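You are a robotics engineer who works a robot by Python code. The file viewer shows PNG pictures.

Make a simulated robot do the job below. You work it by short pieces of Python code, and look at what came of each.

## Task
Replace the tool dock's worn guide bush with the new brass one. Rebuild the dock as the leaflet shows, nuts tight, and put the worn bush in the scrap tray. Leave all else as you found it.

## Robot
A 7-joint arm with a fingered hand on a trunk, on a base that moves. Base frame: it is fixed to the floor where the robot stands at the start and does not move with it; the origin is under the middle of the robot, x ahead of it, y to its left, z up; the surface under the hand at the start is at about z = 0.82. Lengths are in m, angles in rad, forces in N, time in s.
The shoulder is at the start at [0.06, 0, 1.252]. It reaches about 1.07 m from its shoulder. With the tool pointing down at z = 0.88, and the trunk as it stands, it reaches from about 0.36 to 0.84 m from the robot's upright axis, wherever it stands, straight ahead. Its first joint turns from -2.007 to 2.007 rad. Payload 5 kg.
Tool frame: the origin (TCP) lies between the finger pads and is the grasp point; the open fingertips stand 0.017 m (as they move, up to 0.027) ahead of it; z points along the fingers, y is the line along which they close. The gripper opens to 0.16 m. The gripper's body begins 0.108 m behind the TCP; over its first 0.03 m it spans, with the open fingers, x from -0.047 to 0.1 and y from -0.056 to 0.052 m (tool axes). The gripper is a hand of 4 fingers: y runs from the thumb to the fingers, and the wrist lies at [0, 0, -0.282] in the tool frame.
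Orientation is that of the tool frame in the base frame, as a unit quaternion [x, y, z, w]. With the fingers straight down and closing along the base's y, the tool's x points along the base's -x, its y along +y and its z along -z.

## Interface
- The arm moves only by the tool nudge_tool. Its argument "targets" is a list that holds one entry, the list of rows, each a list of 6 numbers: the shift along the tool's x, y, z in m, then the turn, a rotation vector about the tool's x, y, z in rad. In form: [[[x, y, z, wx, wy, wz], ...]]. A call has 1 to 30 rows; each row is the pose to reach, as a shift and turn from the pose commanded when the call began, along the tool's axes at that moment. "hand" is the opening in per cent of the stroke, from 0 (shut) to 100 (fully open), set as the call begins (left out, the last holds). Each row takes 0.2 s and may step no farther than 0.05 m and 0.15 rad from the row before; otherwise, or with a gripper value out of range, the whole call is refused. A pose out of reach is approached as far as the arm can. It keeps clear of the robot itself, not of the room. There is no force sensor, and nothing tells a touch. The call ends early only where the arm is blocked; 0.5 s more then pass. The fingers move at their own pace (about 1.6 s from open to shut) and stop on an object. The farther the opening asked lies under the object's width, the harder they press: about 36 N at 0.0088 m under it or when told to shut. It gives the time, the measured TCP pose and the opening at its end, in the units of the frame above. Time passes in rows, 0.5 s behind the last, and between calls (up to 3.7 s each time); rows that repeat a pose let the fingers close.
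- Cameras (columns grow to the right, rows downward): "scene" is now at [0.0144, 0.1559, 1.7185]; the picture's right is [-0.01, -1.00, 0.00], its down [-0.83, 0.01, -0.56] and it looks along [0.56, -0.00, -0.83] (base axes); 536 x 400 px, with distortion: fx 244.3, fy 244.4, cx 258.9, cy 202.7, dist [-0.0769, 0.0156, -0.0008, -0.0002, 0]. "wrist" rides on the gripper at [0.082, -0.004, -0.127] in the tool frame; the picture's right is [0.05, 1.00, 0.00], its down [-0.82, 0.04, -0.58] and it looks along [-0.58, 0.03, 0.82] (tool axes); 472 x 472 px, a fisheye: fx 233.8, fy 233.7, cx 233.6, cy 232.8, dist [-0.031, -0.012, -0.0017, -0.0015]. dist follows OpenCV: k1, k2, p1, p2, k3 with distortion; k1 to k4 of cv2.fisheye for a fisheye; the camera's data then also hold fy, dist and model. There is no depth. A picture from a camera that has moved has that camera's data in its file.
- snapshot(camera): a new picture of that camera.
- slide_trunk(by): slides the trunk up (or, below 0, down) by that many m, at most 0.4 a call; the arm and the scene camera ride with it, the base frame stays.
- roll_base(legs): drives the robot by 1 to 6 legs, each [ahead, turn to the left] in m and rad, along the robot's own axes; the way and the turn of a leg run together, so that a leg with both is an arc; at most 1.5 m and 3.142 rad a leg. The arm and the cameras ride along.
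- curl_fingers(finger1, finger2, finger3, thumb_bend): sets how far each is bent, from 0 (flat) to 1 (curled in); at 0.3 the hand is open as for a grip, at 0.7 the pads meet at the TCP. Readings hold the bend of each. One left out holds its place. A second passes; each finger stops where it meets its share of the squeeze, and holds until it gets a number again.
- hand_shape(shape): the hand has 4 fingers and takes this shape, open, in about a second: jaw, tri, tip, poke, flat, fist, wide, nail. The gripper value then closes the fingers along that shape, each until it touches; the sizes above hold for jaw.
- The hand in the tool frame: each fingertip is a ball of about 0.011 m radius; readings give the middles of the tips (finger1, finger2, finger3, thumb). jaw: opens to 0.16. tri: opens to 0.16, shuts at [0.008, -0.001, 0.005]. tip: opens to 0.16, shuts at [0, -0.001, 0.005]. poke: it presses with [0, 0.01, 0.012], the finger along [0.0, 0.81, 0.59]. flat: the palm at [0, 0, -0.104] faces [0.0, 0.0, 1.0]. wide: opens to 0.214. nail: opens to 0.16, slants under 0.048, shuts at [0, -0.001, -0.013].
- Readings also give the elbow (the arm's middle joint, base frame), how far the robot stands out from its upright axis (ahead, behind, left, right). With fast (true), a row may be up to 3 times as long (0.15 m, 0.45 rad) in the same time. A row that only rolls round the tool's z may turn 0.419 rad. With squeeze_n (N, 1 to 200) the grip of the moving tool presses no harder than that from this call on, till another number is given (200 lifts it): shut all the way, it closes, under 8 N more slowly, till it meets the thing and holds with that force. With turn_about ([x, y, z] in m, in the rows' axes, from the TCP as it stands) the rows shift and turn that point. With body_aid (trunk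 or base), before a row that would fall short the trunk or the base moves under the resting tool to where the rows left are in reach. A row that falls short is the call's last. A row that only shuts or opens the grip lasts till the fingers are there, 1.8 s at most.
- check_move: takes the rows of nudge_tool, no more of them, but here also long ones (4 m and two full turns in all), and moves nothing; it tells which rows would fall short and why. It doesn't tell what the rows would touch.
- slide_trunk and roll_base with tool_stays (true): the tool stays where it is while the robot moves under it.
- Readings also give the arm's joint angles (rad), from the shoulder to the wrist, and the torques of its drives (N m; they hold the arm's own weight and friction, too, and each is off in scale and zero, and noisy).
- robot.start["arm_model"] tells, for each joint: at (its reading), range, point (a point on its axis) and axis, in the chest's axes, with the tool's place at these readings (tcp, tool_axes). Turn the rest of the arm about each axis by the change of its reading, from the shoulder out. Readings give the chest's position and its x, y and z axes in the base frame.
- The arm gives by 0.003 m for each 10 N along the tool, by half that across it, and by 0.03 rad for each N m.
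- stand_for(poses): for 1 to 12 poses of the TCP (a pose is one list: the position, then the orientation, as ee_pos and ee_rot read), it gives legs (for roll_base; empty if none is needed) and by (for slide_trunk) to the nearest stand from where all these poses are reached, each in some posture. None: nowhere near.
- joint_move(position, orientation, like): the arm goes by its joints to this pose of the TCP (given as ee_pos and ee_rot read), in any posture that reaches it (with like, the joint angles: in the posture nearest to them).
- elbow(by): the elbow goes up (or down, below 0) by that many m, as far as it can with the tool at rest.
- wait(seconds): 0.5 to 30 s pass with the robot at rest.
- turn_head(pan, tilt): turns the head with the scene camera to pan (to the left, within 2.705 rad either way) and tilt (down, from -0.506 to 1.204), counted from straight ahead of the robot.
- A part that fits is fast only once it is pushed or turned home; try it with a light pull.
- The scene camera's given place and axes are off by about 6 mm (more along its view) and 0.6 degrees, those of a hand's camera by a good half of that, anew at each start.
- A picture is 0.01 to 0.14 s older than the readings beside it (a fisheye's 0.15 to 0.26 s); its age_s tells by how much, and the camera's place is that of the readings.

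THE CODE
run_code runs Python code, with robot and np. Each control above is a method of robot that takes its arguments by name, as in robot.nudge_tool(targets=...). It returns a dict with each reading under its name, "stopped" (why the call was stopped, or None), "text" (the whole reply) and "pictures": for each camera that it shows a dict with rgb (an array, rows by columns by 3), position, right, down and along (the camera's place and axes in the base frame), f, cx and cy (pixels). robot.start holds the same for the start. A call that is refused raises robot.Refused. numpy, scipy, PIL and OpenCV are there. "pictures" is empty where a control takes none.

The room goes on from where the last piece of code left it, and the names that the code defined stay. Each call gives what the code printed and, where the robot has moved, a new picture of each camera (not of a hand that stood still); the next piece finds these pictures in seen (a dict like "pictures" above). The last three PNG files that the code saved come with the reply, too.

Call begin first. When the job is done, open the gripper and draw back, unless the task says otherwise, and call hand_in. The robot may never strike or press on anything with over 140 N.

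Request:
begin()

```text
The code runs in /workdir/runs/start0.
time: 0.0
ee_pos: [0.4394, -0.2797, 1.0455]
ee_rot: [0.0, 1.0, 0.0, 0.001]
width: 0.1599
shape: jaw
bend: [0.3, 0.3, 0.3, 0.3]
fingertips: [[0.0298, 0.0901, 0.0076], [-0.0006, 0.0895, 0.0074], [-0.0298, 0.0898, 0.007], [0.0007, -0.0917, 0.004]]
joint angles: [0.565, 0.386, -0.082, 2.035, -0.171, 0.841, -2.47]
joint torques: [0.32, -19.55, -1.08, -9.7, -0.06, 0.26, 0.01]
elbow: [0.2114, -0.0979, 1.597]
trunk travel left (down, up): [-0.861, 0.129]
robot x, y, heading: [0.0018, -0.0014, 0.004]
stands out: [0.506, 0.302, 0.345, 0.388]
chest position: [0.0005, 0.0006, 1.2524]
chest axes: [[1.0, 0.0, 0.0], [0.0, 1.0, 0.0], [0.0, 0.0, 1.0]]
head pan, tilt: [-0.009, 0.977]
at 0 s; pictures: scene, wrist
```

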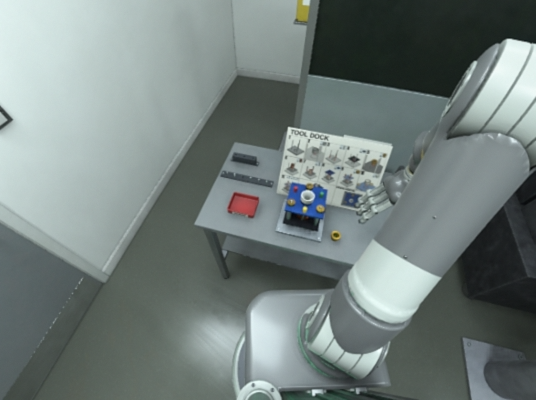

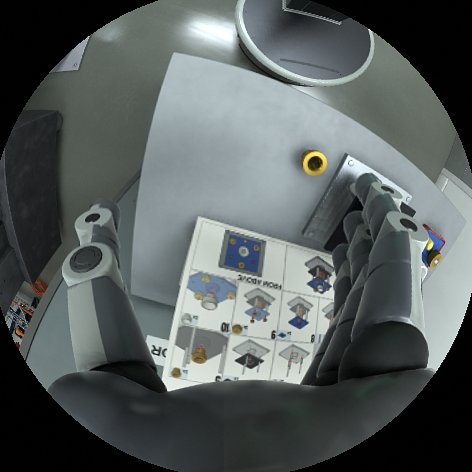

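```python
from PIL import Image
import cv2
print(robot.start.keys())
print(robot.start['arm_model'])
for k,p in robot.start['pictures'].items():
    print(k,{a:b for a,b in p.items() if a!='rgb'})
def up(p,box,s,name):
    im=Image.fromarray(p['rgb'] if isinstance(p,dict) else p).crop(box)
    im=im.resize((int(im.width*s),int(im.height*s)),Image.LANCZOS); im.save(name)
up(robot.start['pictures']['scene'],(190,110,410,270),5,'a.png')
im=Image.fromarray(robot.start['pictures']['wrist']['rgb']).rotate(180); im.resize((1180,1180),Image.LANCZOS).save('b.png')
```

```text
dict_keys(['stopped', 'text', 'time', 'ee_pos', 'ee_rot', 'width', 'shape', 'bend', 'fingertips', 'joint angles', 'joint torques', 'elbow', 'trunk travel left (down, up)', 'robot x, y, heading', 'stands out', 'chest position', 'chest axes', 'head pan, tilt', 'pictures', 'arm_model'])
{'at': [0.56584, 0.38607, -0.08168, 2.03453, -0.17104, 0.84038, -2.46894], 'range': [[-1.95477, 1.95477], [-0.31416, 2.70526], [-2.56563, 2.56563], [0.03491, 2.56563], [-2.86234, 2.86234], [-2.86234, 2.86234], [-3.00197, 3.00197]], 'point': [[0.06, 0.0, -0.0999], [0.0599, 0.0, 0.0001], [0.0968, -0.0234, 0.1076], [0.212, -0.1003, 0.3437], [0.3011, -0.1696, 0.2754], [0.439, -0.2803, 0.075], [0.4391, -0.2802, 0.005]], 'axis': [[0.0, 0.0, -1.0], [0.5362, 0.8441, 0.0], [0.3177, -0.2018, 0.9264], [0.5982, 0.8007, -0.0307], [0.5158, -0.4142, -0.7499], [0.6781, 0.5399, -0.4987], [0.0015, 0.0007, -1.0]], 'slides': [False, False, False, False, False, False, False], 'tcp': [0.4394, -0.2801, -0.2067], 'tool_axes': [[-1.0, 0.0, -0.0015], [0.0, 1.0, 0.0007], [0.0015, 0.0007, -1.0]]}
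scene {'position': array([0.0144, 0.1559, 1.7185]), 'right': array([-0.0079, -1.    ,  0.    ]), 'down': array([-0.8295,  0.0066, -0.5585]), 'along': array([ 0.5585, -0.0044, -0.8295]), 'f': 244.3, 'cx': 258.9, 'cy': 202.7, 'fy': 244.4, 'dist': array([-0.0769,  0.0156, -0.0008, -0.0002,  0.    ]), 'model': 'radial', 'age_s': 0.05}
wrist {'position': array([ 0.3562, -0.285 ,  1.1736]), 'right': array([-0.0519,  0.9987,  0.0012]), 'down': array([0.8145, 0.0416, 0.5786]), 'along': array([ 0.5778,  0.031 , -0.8156]), 'f': 233.8, 'cx': 233.6, 'cy': 232.8, 'fy': 233.7, 'dist': array([-0.031 , -0.012 , -0.0017, -0.0015]), 'model': 'fisheye', 'age_s': 0.186}
at 0 s; pictures: a.png, b.png
```

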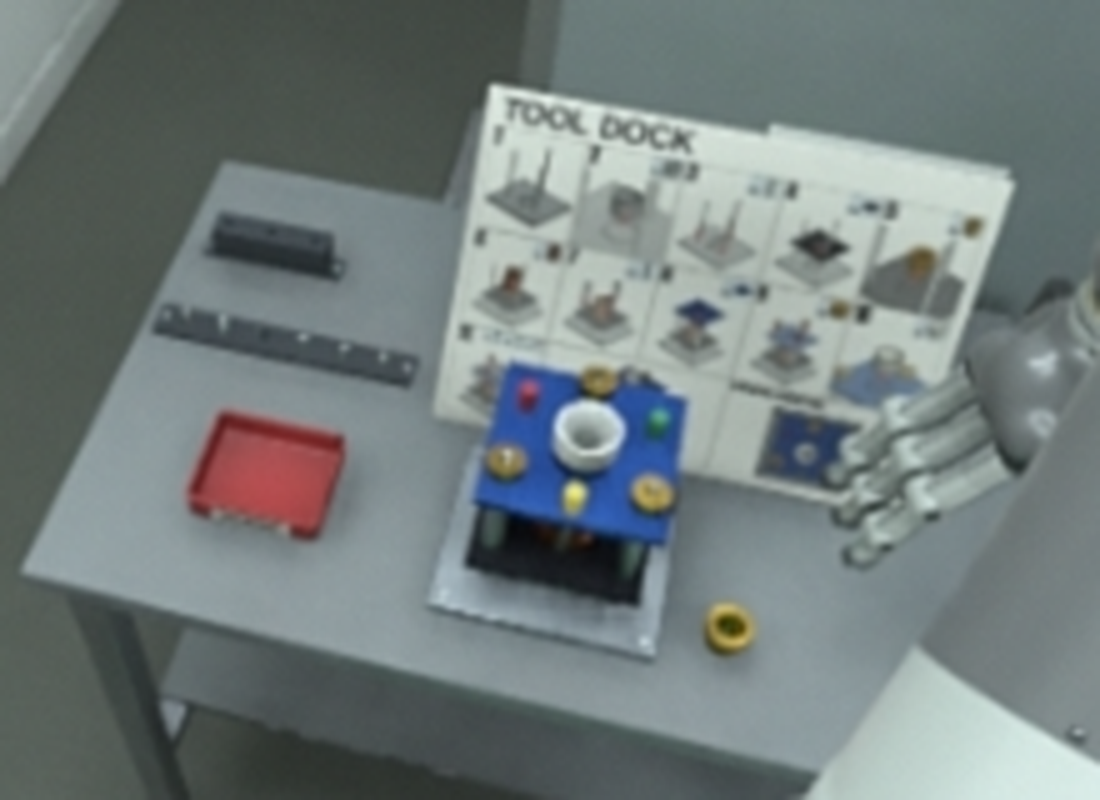

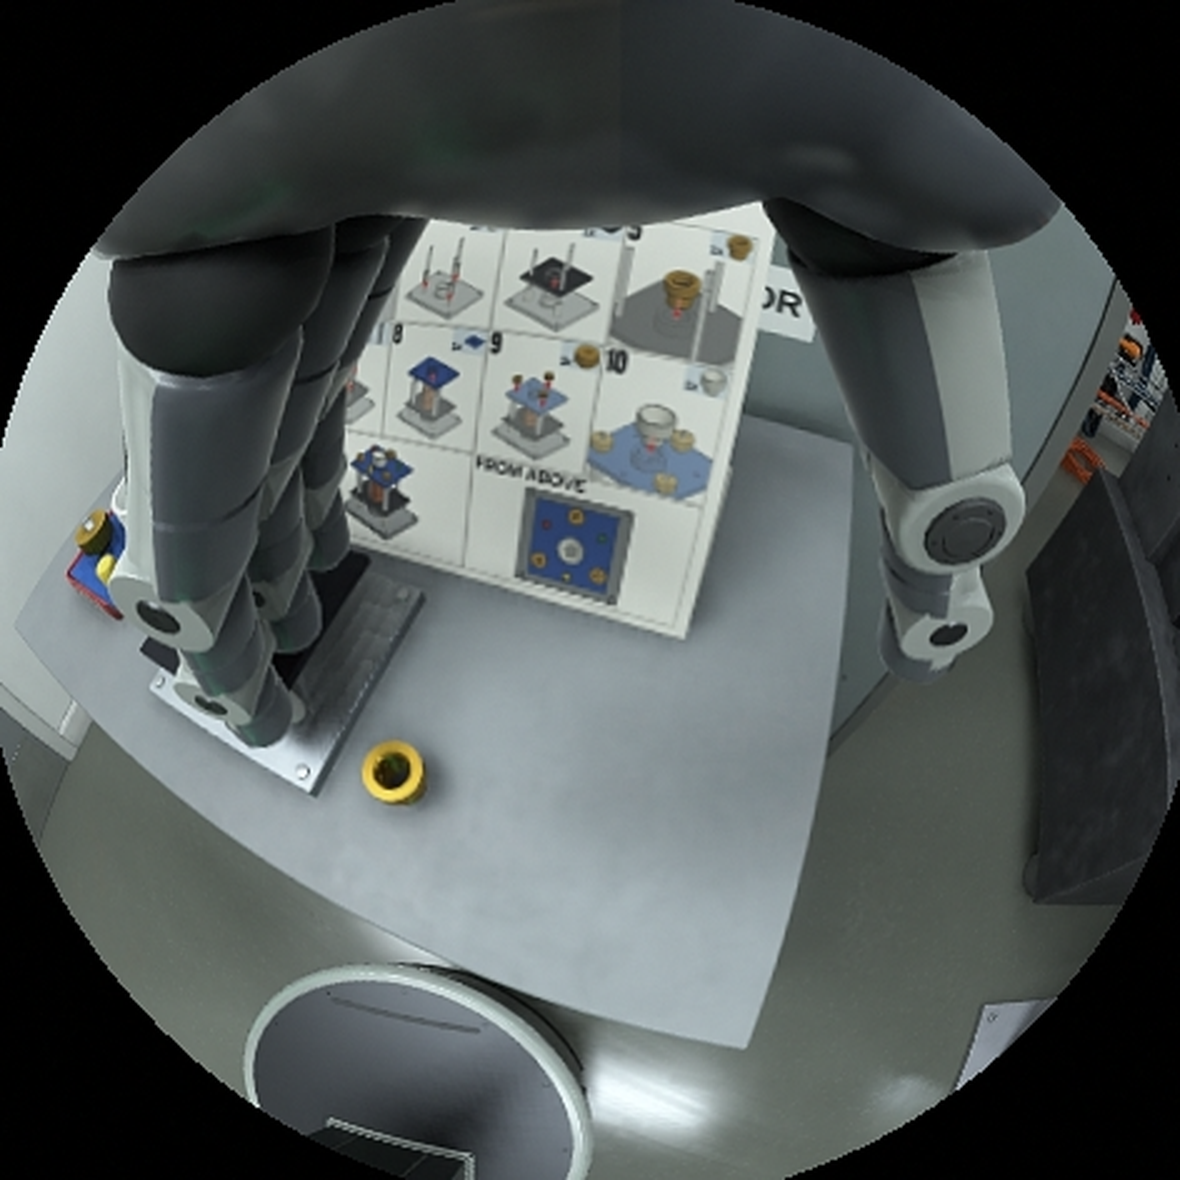

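```python
from scipy.spatial.transform import Rotation as Rot
import json
def ray(p,uv):
    uv=np.array(uv,float).reshape(-1,1,2)
    K=np.array([[p['f'],0,p['cx']],[0,p['fy'],p['cy']],[0,0,1]])
    if p['model']=='fisheye':
        x=(uv[:,0,0]-p['cx'])/p['f']; y=(uv[:,0,1]-p['cy'])/p['fy']
        rd=np.hypot(x,y); th=rd.copy(); k=p['dist']
        for i in range(20):
            t2=th*th
            f=th*(1+k[0]*t2+k[1]*t2**2+k[2]*t2**3+k[3]*t2**4)-rd
            df=1+3*k[0]*t2+5*k[1]*t2**2+7*k[2]*t2**3+9*k[3]*t2**4
            th=th-f/df
        s=np.sin(th)/np.maximum(rd,1e-9)
        d=np.stack([x*s,y*s,np.cos(th)],1)
    else:
        n=cv2.undistortPoints(uv,K,np.array(p['dist'])).reshape(-1,2)
        d=np.c_[n,np.ones(len(n))]; d/=np.linalg.norm(d,axis=1)[:,None]
    M=np.stack([p['right'],p['down'],p['along']],1)
    return d@M.T
def proj(p,X):
    X=np.array(X,float).reshape(-1,3)
    M=np.stack([p['right'],p['down'],p['along']],1)
    c=(X-p['position'])@M
    k=p['dist']
    if p['model']=='fisheye':
        r=np.hypot(c[:,0],c[:,1]); th=np.arctan2(r,c[:,2]); t2=th*th
        rd=th*(1+k[0]*t2+k[1]*t2**2+k[2]*t2**3+k[3]*t2**4)
        s=rd/np.maximum(r,1e-12)
        return np.stack([p['cx']+p['f']*c[:,0]*s,p['cy']+p['fy']*c[:,1]*s],1)
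    x=c[:,0]/c[:,2]; y=c[:,1]/c[:,2]; r2=x*x+y*y
    g=1+k[0]*r2+k[1]*r2**2+k[4]*r2**3
    xd=x*g+2*k[2]*x*y+k[3]*(r2+2*x*x); yd=y*g+k[2]*(r2+2*y*y)+2*k[3]*x*y
    return np.stack([p['cx']+p['f']*xd,p['cy']+p['fy']*yd],1)
def onz(p,uv,z):
    d=ray(p,uv); t=(z-p['position'][2])/d[:,2]
    return p['position']+d*t[:,None]
def tri(obs):
    A=np.zeros((3,3)); b=np.zeros(3)
    for p,uv in obs:
        d=ray(p,uv)[0]; P=np.eye(3)-np.outer(d,d); A+=P; b+=P@p['position']
    X=np.linalg.solve(A,b)
    return X,[np.round(proj(p,X)[0]-uv,1) for p,uv in obs]
np.set_printoptions(precision=4,suppress=True,linewidth=150)
S0=robot.start['pictures']['scene']; W0=robot.start['pictures']['wrist']
def s(u,v): return (190+u/5-0.4,110+v/5-0.4)
def w(u,v): return (471-(u/2.5-0.3),471-(v/2.5-0.3))
print('bush',tri([(S0,s(730,625)),(W0,w(393,770))]))
print('base FR',tri([(S0,s(657,655)),(W0,w(315,792))]))
print('leaf TR',tri([(S0,s(1015,180)),(W0,w(778,200))]))
for n,uv in dict(tabFL=(25,572),tabBL=(225,162),tray=(268,480),baseFL=(428,605),baseFR=(657,657),leafBL=(435,418),bar1=(155,325),bar2=(415,375),blk=(270,255)).items():
    print(n,onz(S0,s(*uv),0.82))
for n,uv in dict(tabFR=(747,1047),tabBR=(851,445),leafBR=(686,638),baseFR=(315,795),baseBR=(426,600)).items():
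    print(n,onz(W0,w(*uv),0.82))
```

```text
bush (array([ 0.4522, -0.1557,  0.8392]), [array([-0.2, -0.7]), array([-0.3, -1.7])])
base FR (array([ 0.4331, -0.0966,  0.8247]), [array([-0.2, -0.6]), array([-0.3, -1.4])])
leaf TR (array([ 0.7013, -0.3682,  1.0874]), [array([ 1.8, -0.7]), array([ 3.9, -1.7])])
tabFL [[0.5133 0.4228 0.82  ]]
tabBL [[1.0121 0.2782 0.82  ]]
tray [[0.6045 0.2203 0.82  ]]
baseFL [[0.4802 0.085  0.82  ]]
baseFR [[ 0.431  -0.0981  0.82  ]]
leafBL [[0.6709 0.0701 0.82  ]]
bar1 [[0.784  0.3344 0.82  ]]
bar2 [[0.7207 0.0864 0.82  ]]
blk [[0.875 0.226 0.82 ]]
tabFR [[ 0.2912 -0.3766  0.82  ]]
tabBR [[ 0.8114 -0.5262  0.82  ]]
leafBR [[ 0.5736 -0.3388  0.82  ]]
baseFR [[ 0.4344 -0.0935  0.82  ]]
baseBR [[ 0.5967 -0.1437  0.82  ]]
at 0 s; pictures: none, as the robot has not moved
```

```python
ST={'r':robot.start}
ST['p']=np.array(robot.start['ee_pos']); ST['R']=Rot.from_quat([0,1,0,0])
LOG=[]
def Rd(yaw=0,pitch=0,roll=0):
    # tool down; pitch>0 tips fingers forward(along heading yaw); roll about tool z afterwards
    return Rot.from_euler('z',yaw)*Rot.from_euler('y',-pitch)*Rot.from_quat([0,1,0,0])*Rot.from_euler('z',roll)
def note(r):
    ST['r']=r
    if r.get('stopped'): print('STOPPED',r['stopped'])
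    return r
def meas():
    r=ST['r']; return np.array(r['ee_pos']),Rot.from_quat(r['ee_rot'])
def sync():
    ST['p'],ST['R']=meas()
def show():
    r=ST['r']; p,R=meas()
    print('t',r['time'],'pos',p,'err mm',np.round((p-ST['p'])*1000,1),'rot err',np.round((R*ST['R'].inv()).as_rotvec(),3),'w',r['width'],'q',r['joint angles'])
def rows_for(poses):
    p0,R0=ST['p'],ST['R']
    return [list(map(float,np.r_[R0.inv().apply(np.array(p)-p0),(R0.inv()*R).as_rotvec()])) for p,R in poses]
def path(poses,**kw):
    r=None
    for i in range(0,len(poses),30):
        ch=poses[i:i+30]
        r=robot.nudge_tool(targets=[rows_for(ch)],**kw); note(r)
        kw.pop('hand',None)
        if r.get('stopped'):
            print(r['text'][:600]); sync(); return r
        ST['p'],ST['R']=np.array(ch[-1][0],float),ch[-1][1]
    return r
def interp(p0,R0,p1,R1,step=0.03,astep=0.12):
    rv=(R0.inv()*R1).as_rotvec()
    n=max(1,int(np.ceil(np.linalg.norm(p1-p0)/step-1e-9)),int(np.ceil(np.linalg.norm(rv)/astep-1e-9)))
    return [(p0+(p1-p0)*k/n,R0*Rot.from_rotvec(rv*k/n)) for k in range(1,n+1)]
def go(p=None,R=None,step=0.03,astep=0.12,hold=0,**kw):
    p=ST['p'] if p is None else np.array(p,float); R=ST['R'] if R is None else R
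    return path(interp(ST['p'],ST['R'],p,R,step,astep)+[(p,R)]*hold,**kw)
def chk(p,R):
    r=robot.check_move(targets=[rows_for([(p,R)])]); print(r['text'])
def snap(c='wrist'):
    r=robot.snapshot(camera=c); p=r['pictures'][c]; p['ee']=(np.array(r['ee_pos']),Rot.from_quat(r['ee_rot'])) if 'ee_pos' in r else meas(); return p
def virt(p,target,fov=0.6,n=900,upv=(0,0,1),name=None):
    # virtual pinhole view towards target
    a=np.array(target,float)-p['position']; a/=np.linalg.norm(a)
    rr=np.cross(a,upv); rr/=np.linalg.norm(rr); dd=np.cross(a,rr)
    f=n/2/np.tan(fov/2)
    u,v=np.meshgrid(np.arange(n),np.arange(n))
    D=a+((u-n/2)/f)[...,None]*rr+((v-n/2)/f)[...,None]*dd
    uv=proj(p,p['position']+D.reshape(-1,3)).reshape(n,n,2).astype(np.float32)
    im=cv2.remap(p['rgb'],uv[...,0],uv[...,1],cv2.INTER_CUBIC)
    if name: Image.fromarray(im).save(name)
    return dict(rgb=im,position=p['position'],right=rr,down=dd,along=a,f=f,fy=f,cx=n/2,cy=n/2,dist=np.zeros(5),model='radial')
YAW=-0.265
r=go([0.44,-0.28,1.15]); show()
r=go([0.50,-0.12,1.15],Rd(YAW,0.2)); show()
print(r['text'])
note(robot.hand_shape(shape='wide'))
P=snap(); print(P.keys())
virt(P,[0.66,-0.14,0.95],1.4,1100,name='a.png');
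```

```text
t 1.2 pos [ 0.4407 -0.2812  1.1509] err mm [ 0.7 -1.2  0.9] rot err [ 0.    -0.004  0.   ] w 0.1599 q [0.56, 0.223, -0.087, 1.944, -0.284, 1.14, -2.539]
t 2.9 pos [ 0.5001 -0.1195  1.1489] err mm [ 0.1  0.5 -1.1] rot err [-0.006  0.001  0.002] w 0.1599 q [0.302, 0.065, 0.042, 2.166, -0.229, 0.827, -1.775]
time: 2.9
ee_pos: [0.5001, -0.1195, 1.1489]
ee_rot: [0.13, 0.986, -0.016, 0.099]
width: 0.1599
shape: jaw
bend: [0.3, 0.3, 0.3, 0.3]
fingertips: [[0.0298, 0.0903, 0.007], [0.0003, 0.0898, 0.0058], [-0.03, 0.0897, 0.0063], [0.0007, -0.0917, 0.004]]
joint angles: [0.302, 0.065, 0.042, 2.166, -0.229, 0.827, -1.775]
joint torques: [-0.18, -13.79, -0.37, -10.37, 0.05, -0.18, 0.02]
elbow: [0.1186, -0.0178, 1.6354]
joints allow a turn about the tool's z of: [4.712, -1.222]
trunk travel left (down, up): [-0.861, 0.129]
robot x, y, heading: [0.0018, -0.0014, 0.004]
stands out: [0.568, 0.302, 0.345, 0.345]
chest position: [0.0009, 0.0003, 1.2524]
chest axes: [[1.0, -0.0001, -0.0004], [0.0001, 1.0, 0.0003], [0.0004, -0.0003, 1.0]]
head pan, tilt: [-0.009, 0.977]
dict_keys(['position', 'right', 'down', 'along', 'f', 'cx', 'cy', 'fy', 'dist', 'model', 'age_s', 'rgb', 'ee'])
at 4 s; pictures: scene, wrist, a.png
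```

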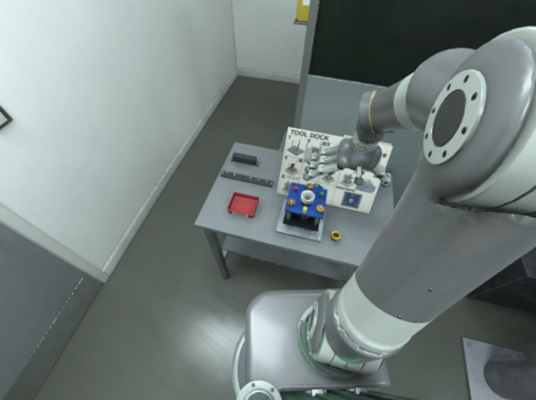

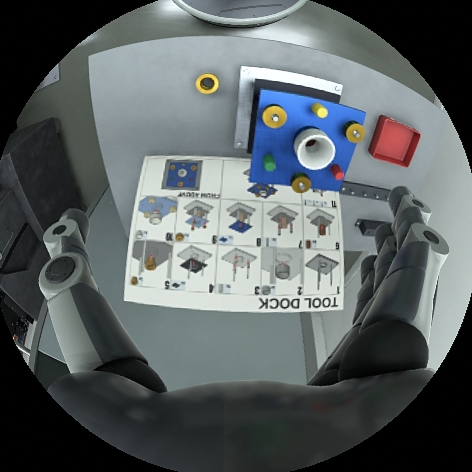

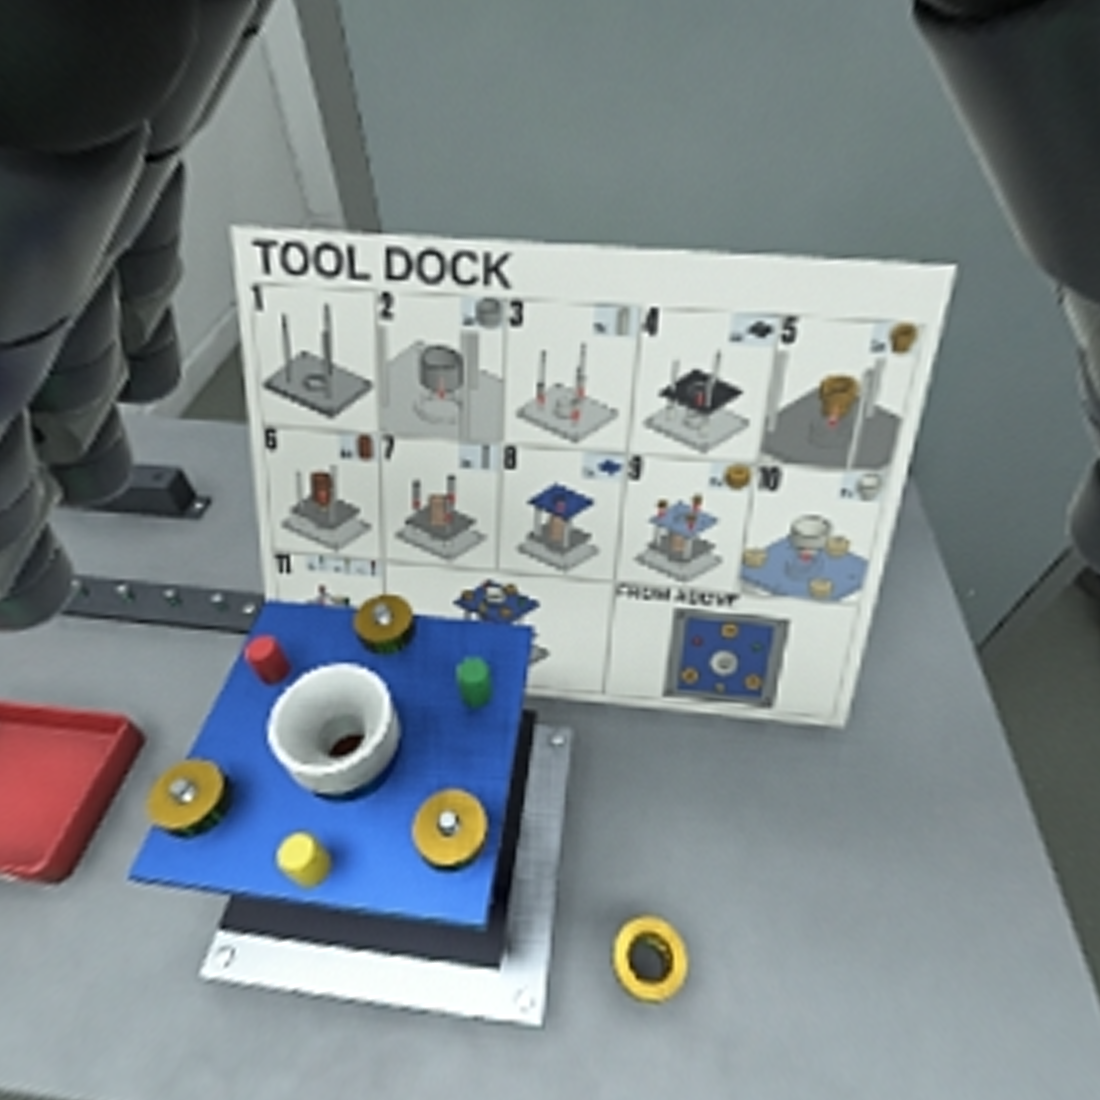

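```python
P1=P
V1=virt(P1,[0.66,-0.14,0.95],1.4,1100)
for n,a,b in [('leafTL',(232,226),(490,85)),('leafTR',(956,265),(1015,180)),('blueFL',(130,878),(475,500)),('blueFR',(487,924),(668,537)),('blueBR',(532,628),(686,398)),('blueBL',(266,603),(508,364)),('funnel',(333,722),(590,430)),('nutFR',(448,820),(653,490)),('nutFL',(180,790),(507,458)),('nutB',(383,612),(598,378)),('baseFR',(543,1022),(657,655)),('baseFL',(200,975),(428,605))]:
    print(n,tri([(V1,a),(S0,s(*b))]))
print(tri([(V1,(845,725)),(W0,w(686,638))]))
print(tri([(V1,(650,957)),(W0,w(393,770))]))
```

```text
leafTL (array([0.8147, 0.029 , 1.0871]), [array([-6.6, 13.4]), array([ 1.4, -1.8])])
leafTR (array([ 0.6728, -0.3419,  1.1096]), [array([-1.6, -0.6]), array([0.2, 0.1])])
blueFL (array([0.4933, 0.0599, 0.968 ]), [array([4. , 9.6]), array([-0.4, -1.1])])
blueFR (array([ 0.458 , -0.0799,  0.9637]), [array([-1.6, -1.4]), array([0.2, 0.1])])
blueBR (array([ 0.6081, -0.1221,  0.9374]), [array([2.5, 5.9]), array([-0.2, -0.9])])
blueBL (array([0.6261, 0.0228, 0.9649]), [array([ 1.3, 12.5]), array([ 0. , -1.7])])
funnel (array([ 0.5354, -0.0255,  0.9953]), [array([3.1, 7.9]), array([-0.3, -1. ])])
nutFR (array([ 0.4949, -0.0701,  0.9738]), [array([3.8, 4.6]), array([-0.4, -0.6])])
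nutFL (array([0.5173, 0.0366, 0.9884]), [array([ 4. , 11.4]), array([-0.4, -1.3])])
nutB (array([ 0.6005, -0.0432,  0.9779]), [array([ 2. , 11.7]), array([-0.1, -1.6])])
baseFR (array([ 0.4346, -0.0988,  0.8167]), [array([0.9, 0.6]), array([-0.1, -0.1])])
baseFL (array([0.4842, 0.0872, 0.8211]), [array([4.3, 7.3]), array([-0.6, -1. ])])
(array([ 0.5687, -0.3375,  0.827 ]), [array([ 0.1, -0.8]), array([ 0.1, -0.3])])
(array([ 0.4509, -0.1594,  0.8515]), [array([ 0., -1.]), array([ 0.1, -0.3])])
at 4 s; pictures: none, as the robot has not moved
```

```python
O=np.array([0.54,-0.03,0]); U=np.array([np.cos(YAW),np.sin(YAW),0]); Vv=np.array([-np.sin(YAW),np.cos(YAW),0]); Z=np.array([0,0,1.])
def T(u,v,z): return O+u*U+v*Vv+z*Z
def Ti(X): X=np.array(X)-O; return np.stack([X@U,X@Vv,X[...,2]],-1)
go(T(0.10,-0.10,1.13),Rd(YAW,0.6)); 
go(T(0.12,-0.10,1.075),Rd(YAW,0.6)); show()
LP=[]
for v in (-0.20,-0.10,0.0,0.08):
    go(T(0.12,v,1.075),hold=1); p=snap(); LP.append(p)
show()
virt(LP[0],T(0.175,-0.20,0.98),1.0,1100,name='a.png');
virt(LP[1],T(0.175,-0.09,0.98),1.0,1100,name='b.png');
virt(LP[3],T(0.165,0.05,0.96),1.0,1100,name='c.png');
```

```text
t 6.0 pos [ 0.6297 -0.1564  1.0758] err mm [0.1 1.5 0.8] rot err [-0.004 -0.002 -0.003] w 0.2141 q [0.271, 0.347, 0.002, 2.166, -0.04, 0.03, -1.548]
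t 11.3 pos [0.6763 0.0154 1.0752] err mm [-0.5 -0.4  0.2] rot err [-0.003 -0.002 -0.005] w 0.2141 q [-0.6, 0.471, -0.557, 2.059, -0.019, 0.133, -1.185]
at 11 s; pictures: scene, wrist, a.png, b.png, c.png
```

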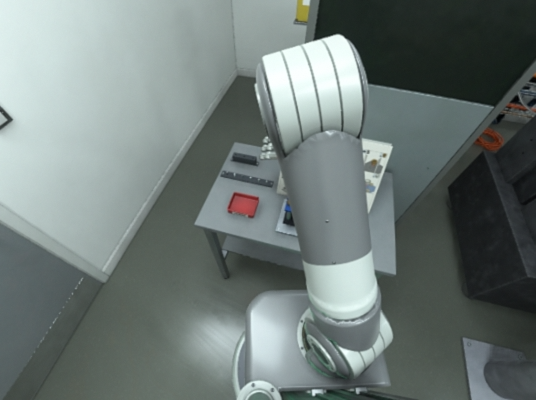

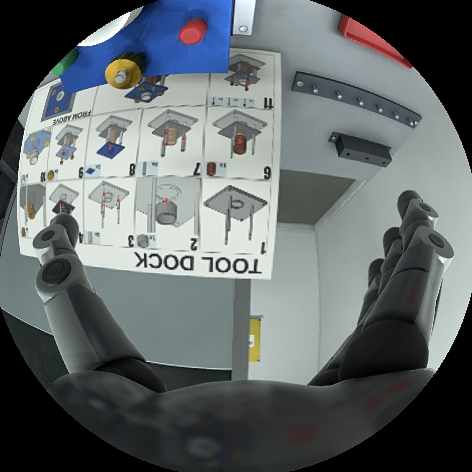

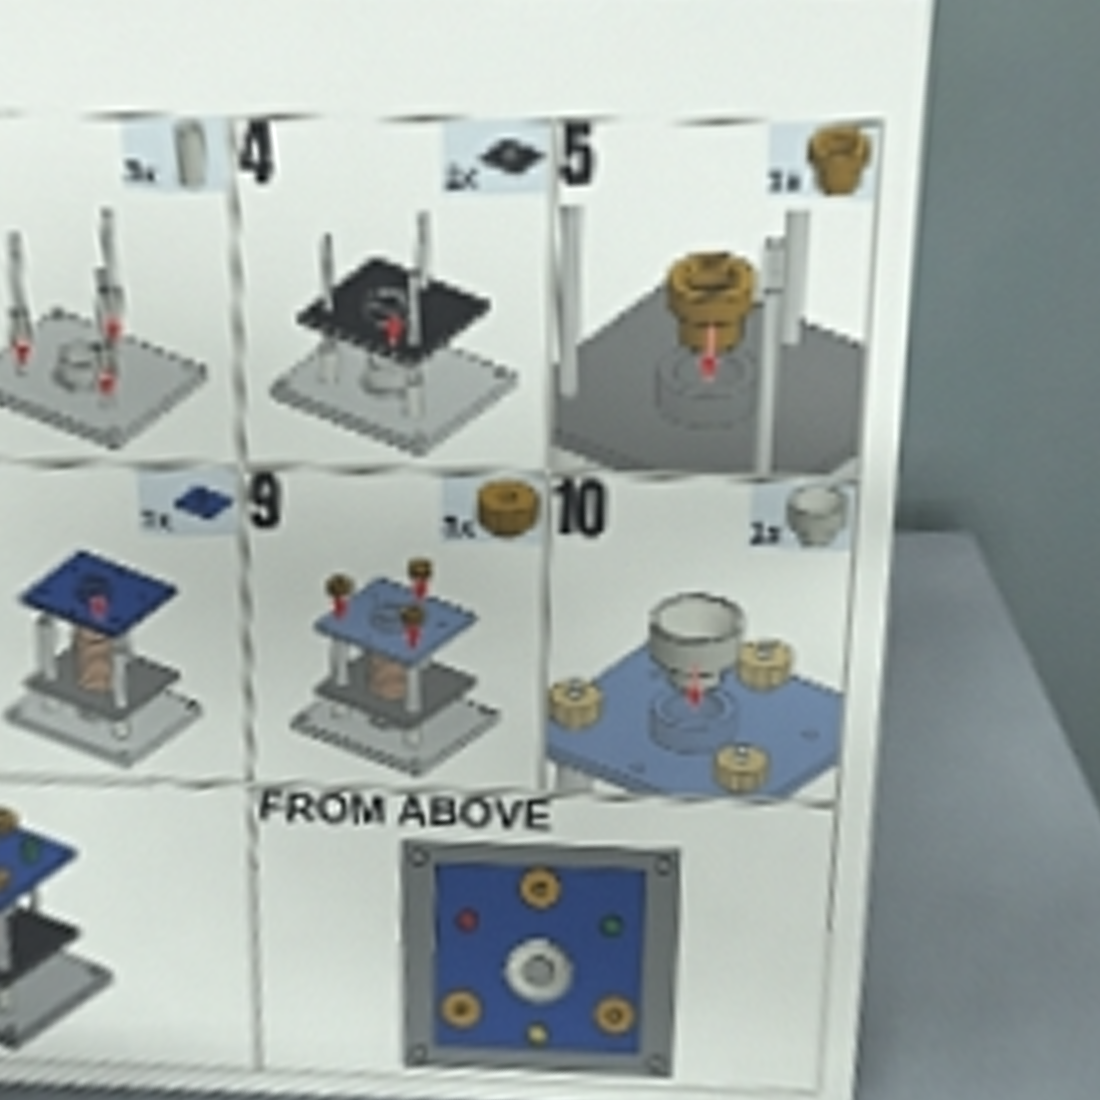

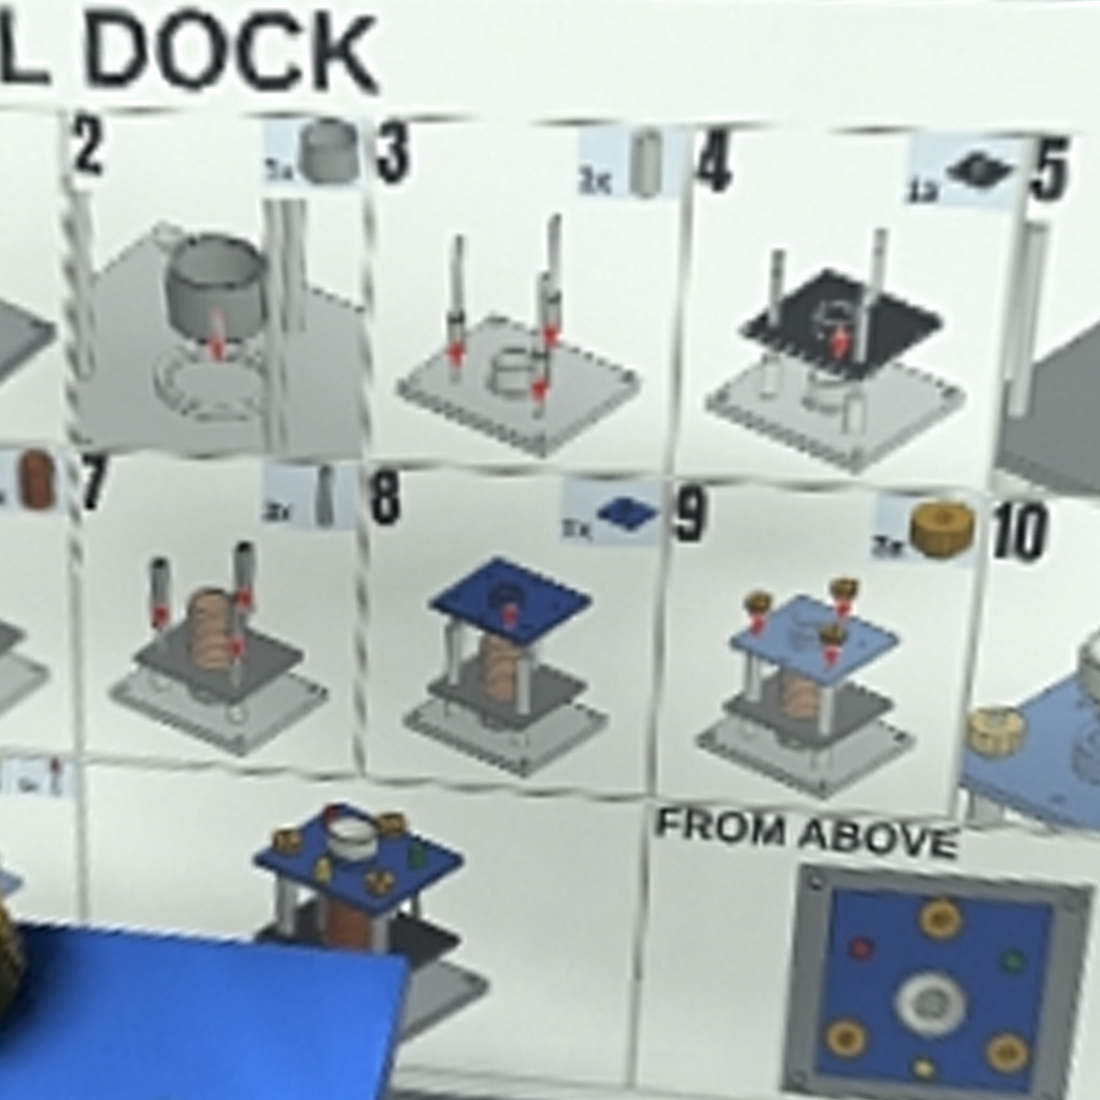

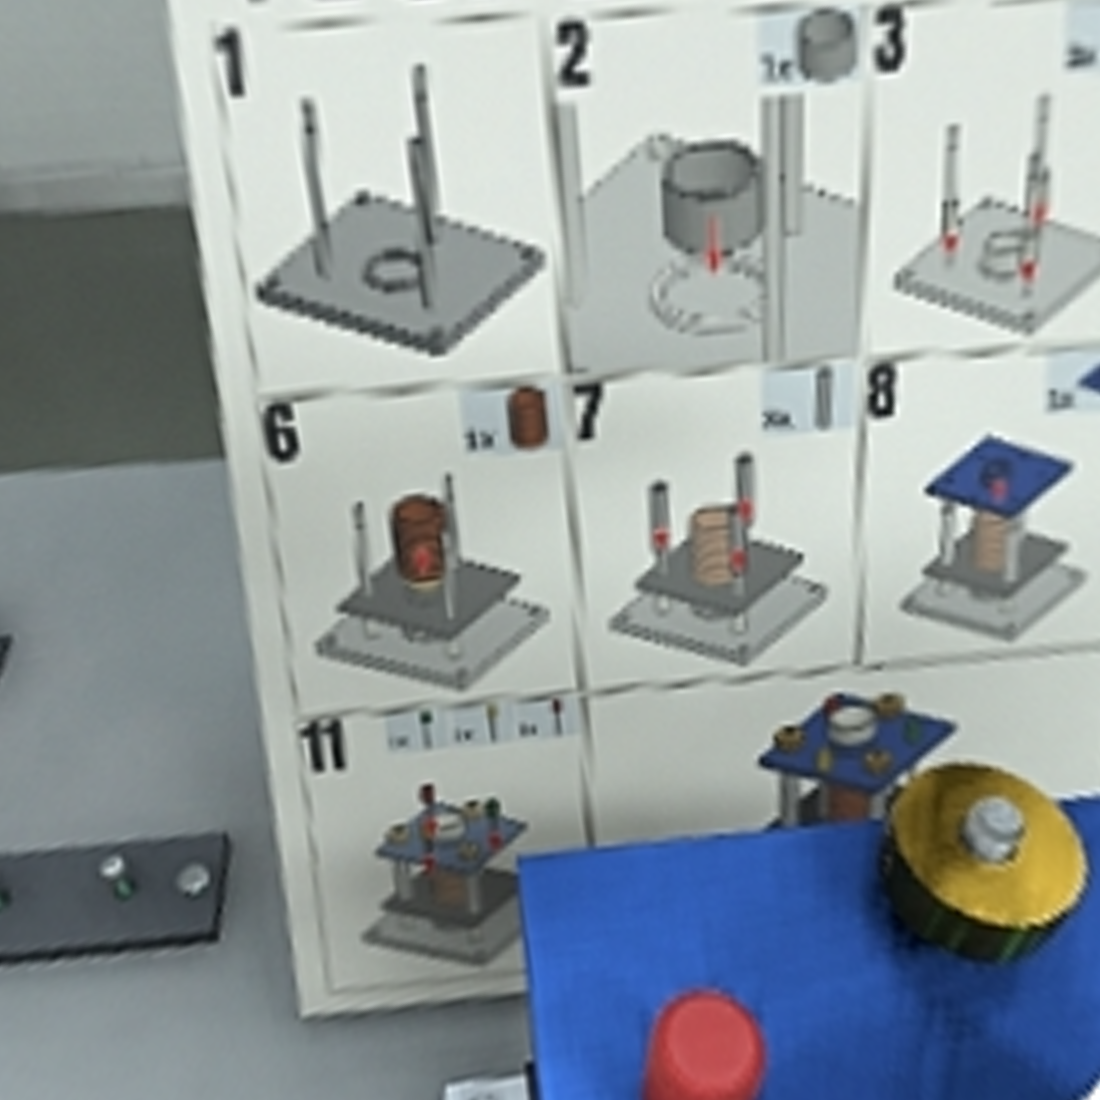

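```python
PICS={'W0':W0,'P1':P1}
W0['ee']=(np.array(robot.start['ee_pos']),Rot.from_quat(robot.start['ee_rot']))
for i,p in enumerate(LP): PICS['L%d'%i]=p
def look(name,pos=None,R=None,**kw):
    if pos is not None or R is not None: go(pos,R,hold=1,**kw)
    p=snap(); PICS[name]=p; p['cmd']=(ST['p'].copy(),ST['R']); return p
go(T(0.05,0.2,1.10),Rd(YAW,0.2))
look('H1',T(0.12,0.28,0.98),Rd(YAW,0.0)); show()
look('H2',T(0.22,0.28,0.96),Rd(YAW,0.0)); show()
virt(PICS['H1'],T(0.12,0.27,0.82),1.3,1100,upv=U,name='a.png');
virt(PICS['H2'],T(0.2,0.27,0.82),1.2,1100,upv=U,name='b.png');
```

```text
t 14.6 pos [0.7295 0.2081 0.9805] err mm [ 0.4 -0.7  0.5] rot err [-0.    -0.002 -0.004] w 0.2141 q [-0.48, 1.014, -0.337, 1.126, -0.012, 1.237, -1.515]
t 18.8 pos [0.822  0.1817 0.9593] err mm [-3.7 -0.9 -0.7] rot err [-0.002 -0.002 -0.004] w 0.2141 q [-0.34, 1.585, -1.567, 0.209, 0.967, 1.888, -1.777]
at 19 s; pictures: scene, wrist, a.png, b.png
```

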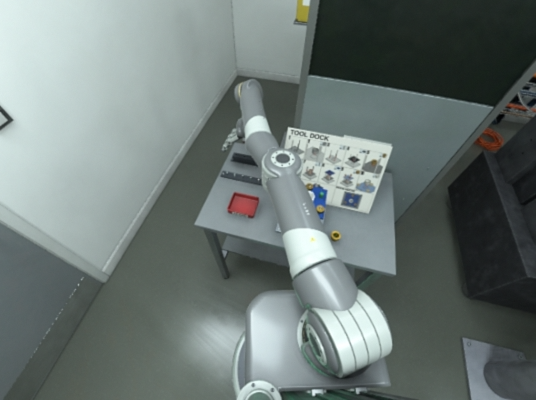

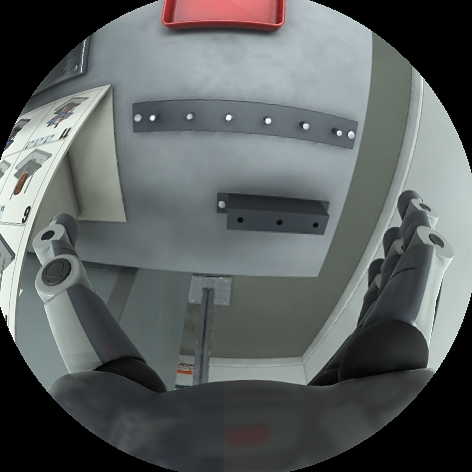

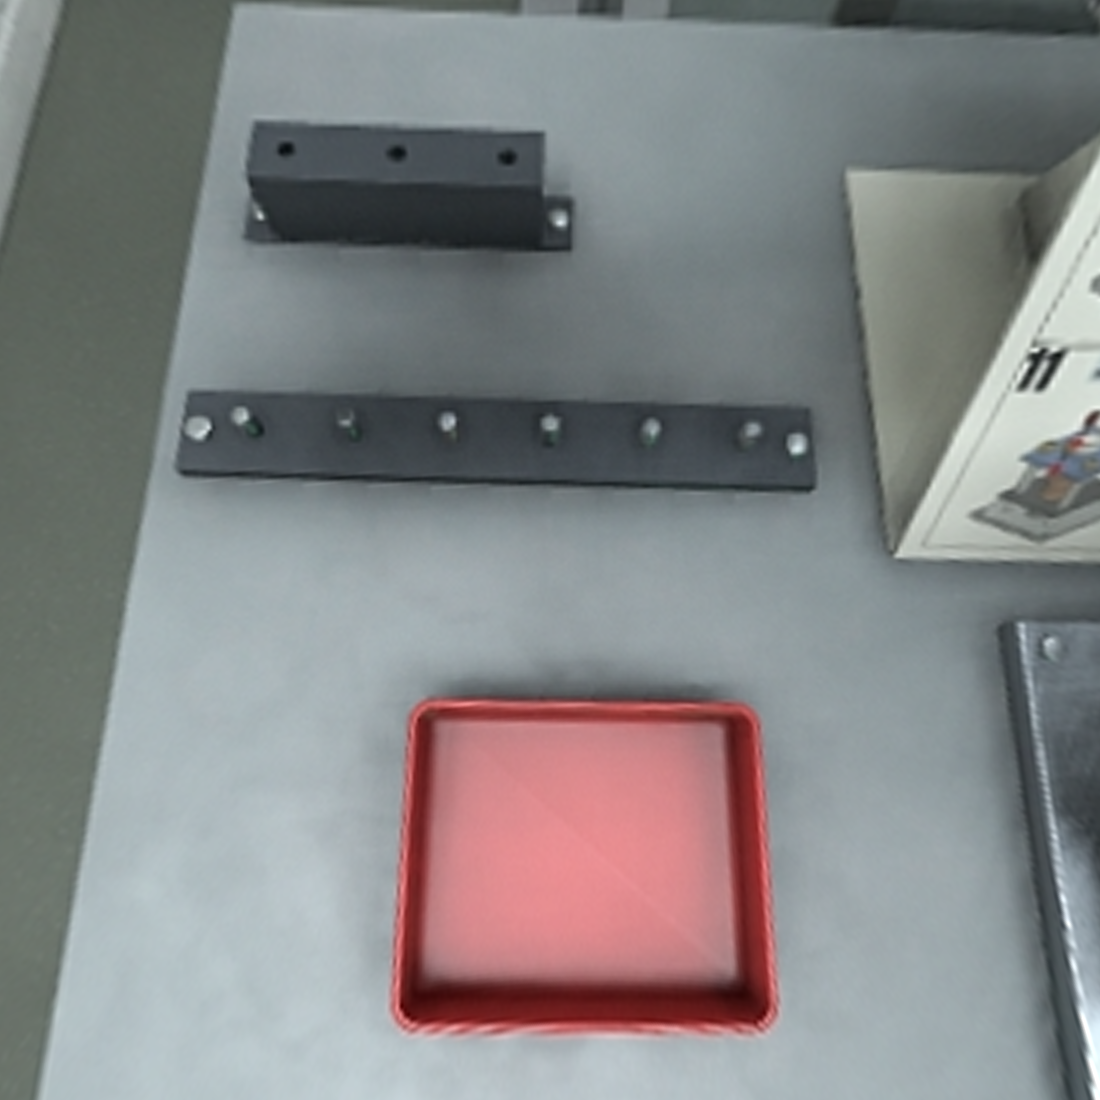

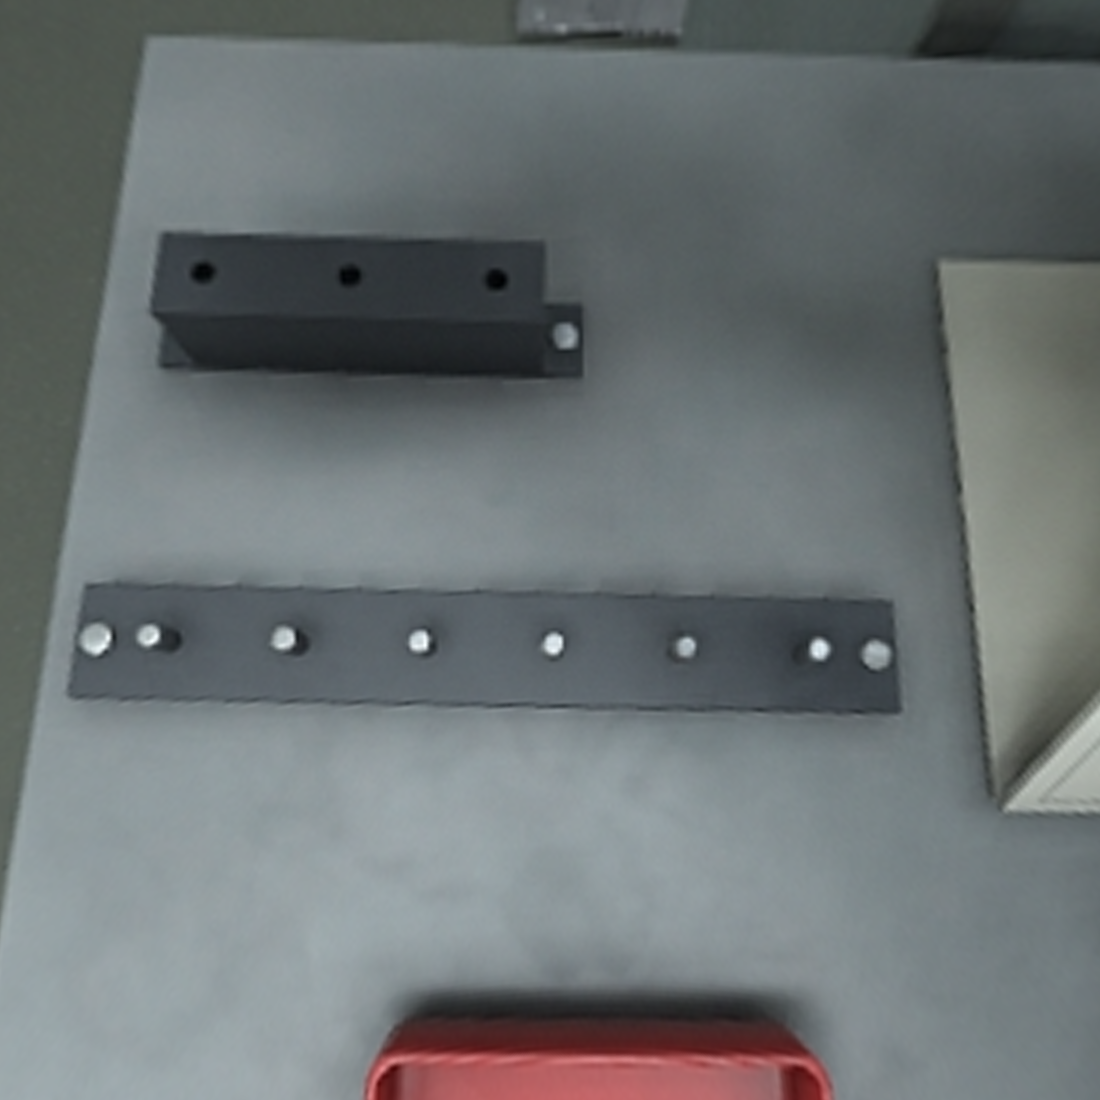

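```python
go(T(0.05,0.26,1.02)); show(); print(ST['r']['elbow'])
note(robot.hand_shape(shape='jaw'))
go(T(-0.03,0.22,1.05),Rd(YAW-1.57,0.3)); show(); print(ST['r']['elbow'])
look('SL1',T(-0.03,0.17,0.96),Rd(YAW-1.57,0.65)); show()
virt(PICS['SL1'],T(0,0,0.91),0.8,1100,name='a.png');
```

```text
t 20.9 pos [0.6572 0.2086 1.0205] err mm [0.8 0.8 0.5] rot err [ 0.003 -0.006  0.   ] w 0.2141 q [-1.08, 1.506, -1.621, 1.47, 0.862, 1.984, -2.349]
[0.2781, 0.3204, 1.278]
t 25.2 pos [0.5691 0.1902 1.0505] err mm [0.4 0.  0.5] rot err [ 0.001 -0.006 -0.002] w 0.1601 q [-1.227, 1.759, -1.923, 1.607, 0.52, 2.421, -1.075]
[0.2221, 0.349, 1.1902]
t 28.5 pos [0.5556 0.141  0.9587] err mm [ 0.  -0.9 -1.3] rot err [0.004 0.002 0.   ] w 0.1601 q [-1.216, 1.393, -1.213, 1.503, 0.22, 1.588, -0.227]
at 28 s; pictures: scene, wrist, a.png
```

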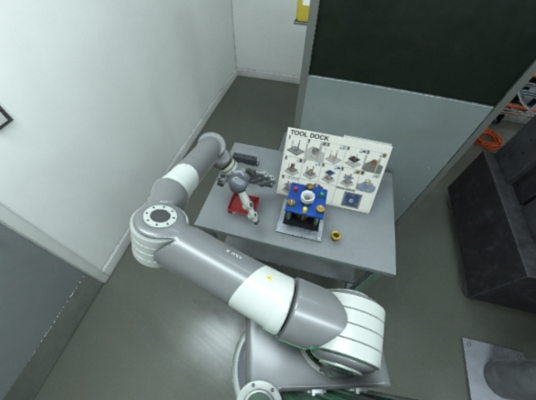

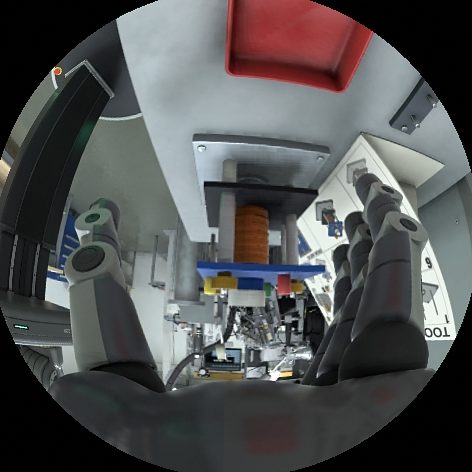

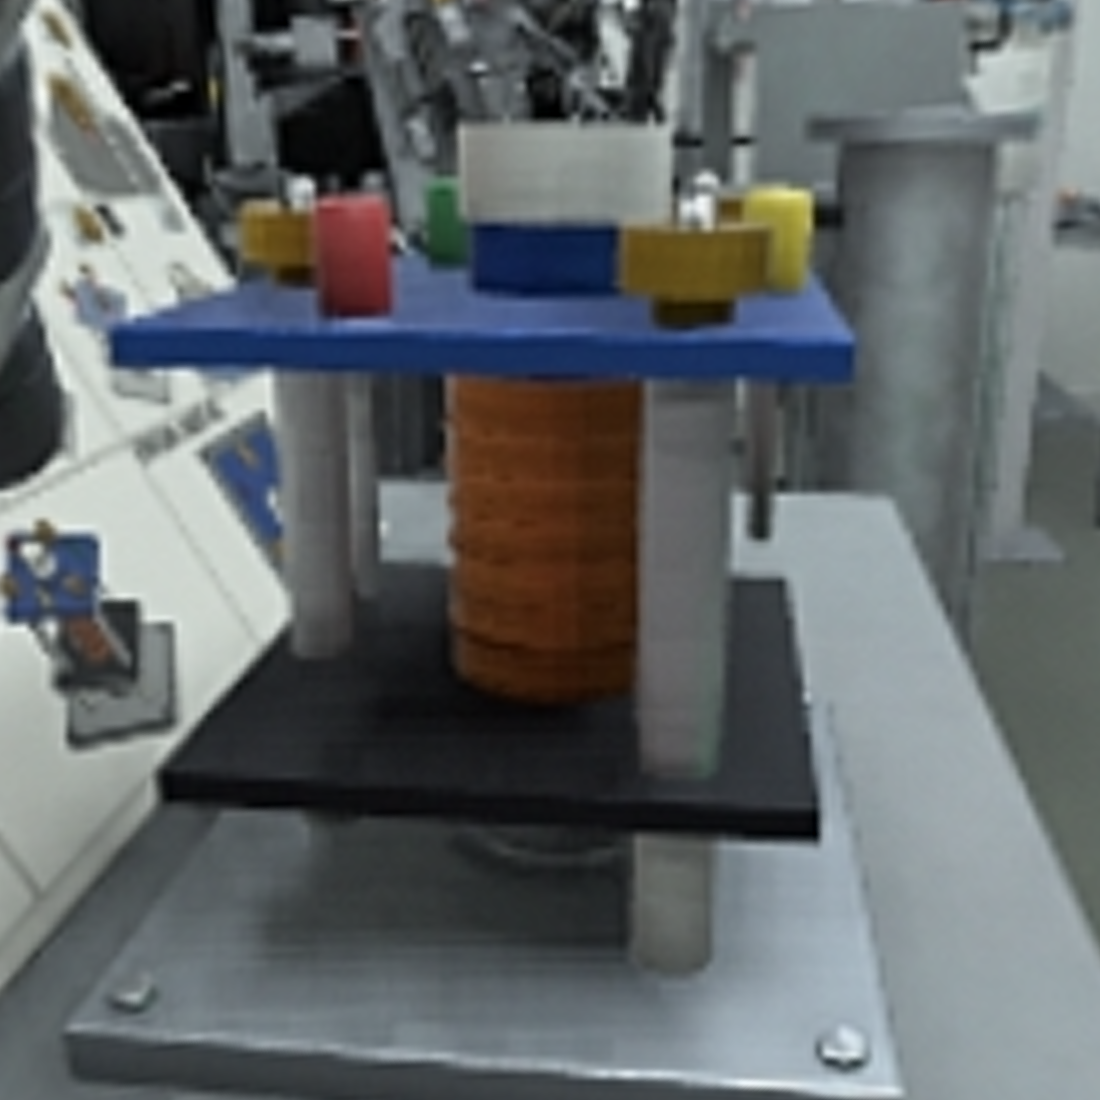

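```python
for uv in [(100,278),(237,75),(170,185),(108,283),(20,395),(298,82),(465,290),(393,222),(227,278)]:
    X=onz(S0,uv,0)[0]; print(uv,X,Ti(X))
print(Ti(np.array([0,0,0.])))
# base rim in W0
print(onz(W0,[(240,30),(262,65),(300,83),(345,79),(370,55)],0.3))
print(onz(W0,[(240,30),(262,65),(300,83),(345,79),(370,55)],0.2))
VH1=virt(PICS['H1'],T(0.12,0.27,0.82),1.3,1100,upv=U);VH2=virt(PICS['H2'],T(0.2,0.27,0.82),1.2,1100,upv=U)
for a,b in [((286,149),(203,271)),((397,153),(349,275)),((507,157),(496,279)),((241,414),(148,635)),((750,432),(820,649))]:
    X,e=tri([(VH1,a),(VH2,b)]); print(X,Ti(X),e)
```

```text
(100, 278) [ 0.5215  1.3042 -0.    ] [-0.3673  1.2828 -0.    ]
(237, 75) [3.2506 0.4258 0.    ] [2.4966 1.1498 0.    ]
(170, 185) [ 1.3697  0.9463 -0.    ] [ 0.545   1.1595 -0.    ]
(108, 283) [0.4866 1.232  0.    ] [-0.3821  1.204   0.    ]
(20, 395) [-0.1848  1.5641 -0.    ] [-1.117   1.3486 -0.    ]
(298, 82) [ 3.0699 -0.3801  0.    ] [2.5333 0.3247 0.    ]
(465, 290) [ 0.4028 -1.3274  0.    ] [ 0.2074 -1.2881  0.    ]
(393, 222) [ 0.9706 -0.9561  0.    ] [ 0.6581 -0.781   0.    ]
(227, 278) [0.531  0.3776 0.    ] [-0.1154  0.391   0.    ]
[-0.529  -0.1125  0.    ]
[[ 0.1023 -0.2746  0.3   ]
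 [ 0.2458 -0.1895  0.3   ]
 [ 0.2966 -0.0456  0.3   ]
 [ 0.2341  0.1357  0.3   ]
 [ 0.0769  0.2474  0.3   ]]
[[ 0.0733 -0.2735  0.2   ]
 [ 0.2331 -0.1785  0.2   ]
 [ 0.2898 -0.0182  0.2   ]
 [ 0.2201  0.1838  0.2   ]
 [ 0.0449  0.3084  0.2   ]]
[0.9079 0.2629 0.8644] [0.2784 0.3791 0.8644] [array([2., 1.]), array([-2.7, -1. ])]
[0.8942 0.2193 0.8654] [0.2766 0.3334 0.8654] [array([1.5, 0.5]), array([-2.1, -0.5])]
[0.8809 0.1759 0.866 ] [0.2751 0.288  0.866 ] [array([1.7, 0.2]), array([-2.3, -0.2])]
[0.8039 0.3041 0.8467] [0.1672 0.3916 0.8467] [array([2.2, 0.6]), array([-2.9, -0.4])]
[0.7472 0.1095 0.8434] [0.1634 0.1889 0.8434] [array([ 2.5, -0.5]), array([-3.4,  0.3])]
at 28 s; pictures: none, as the robot has not moved
```

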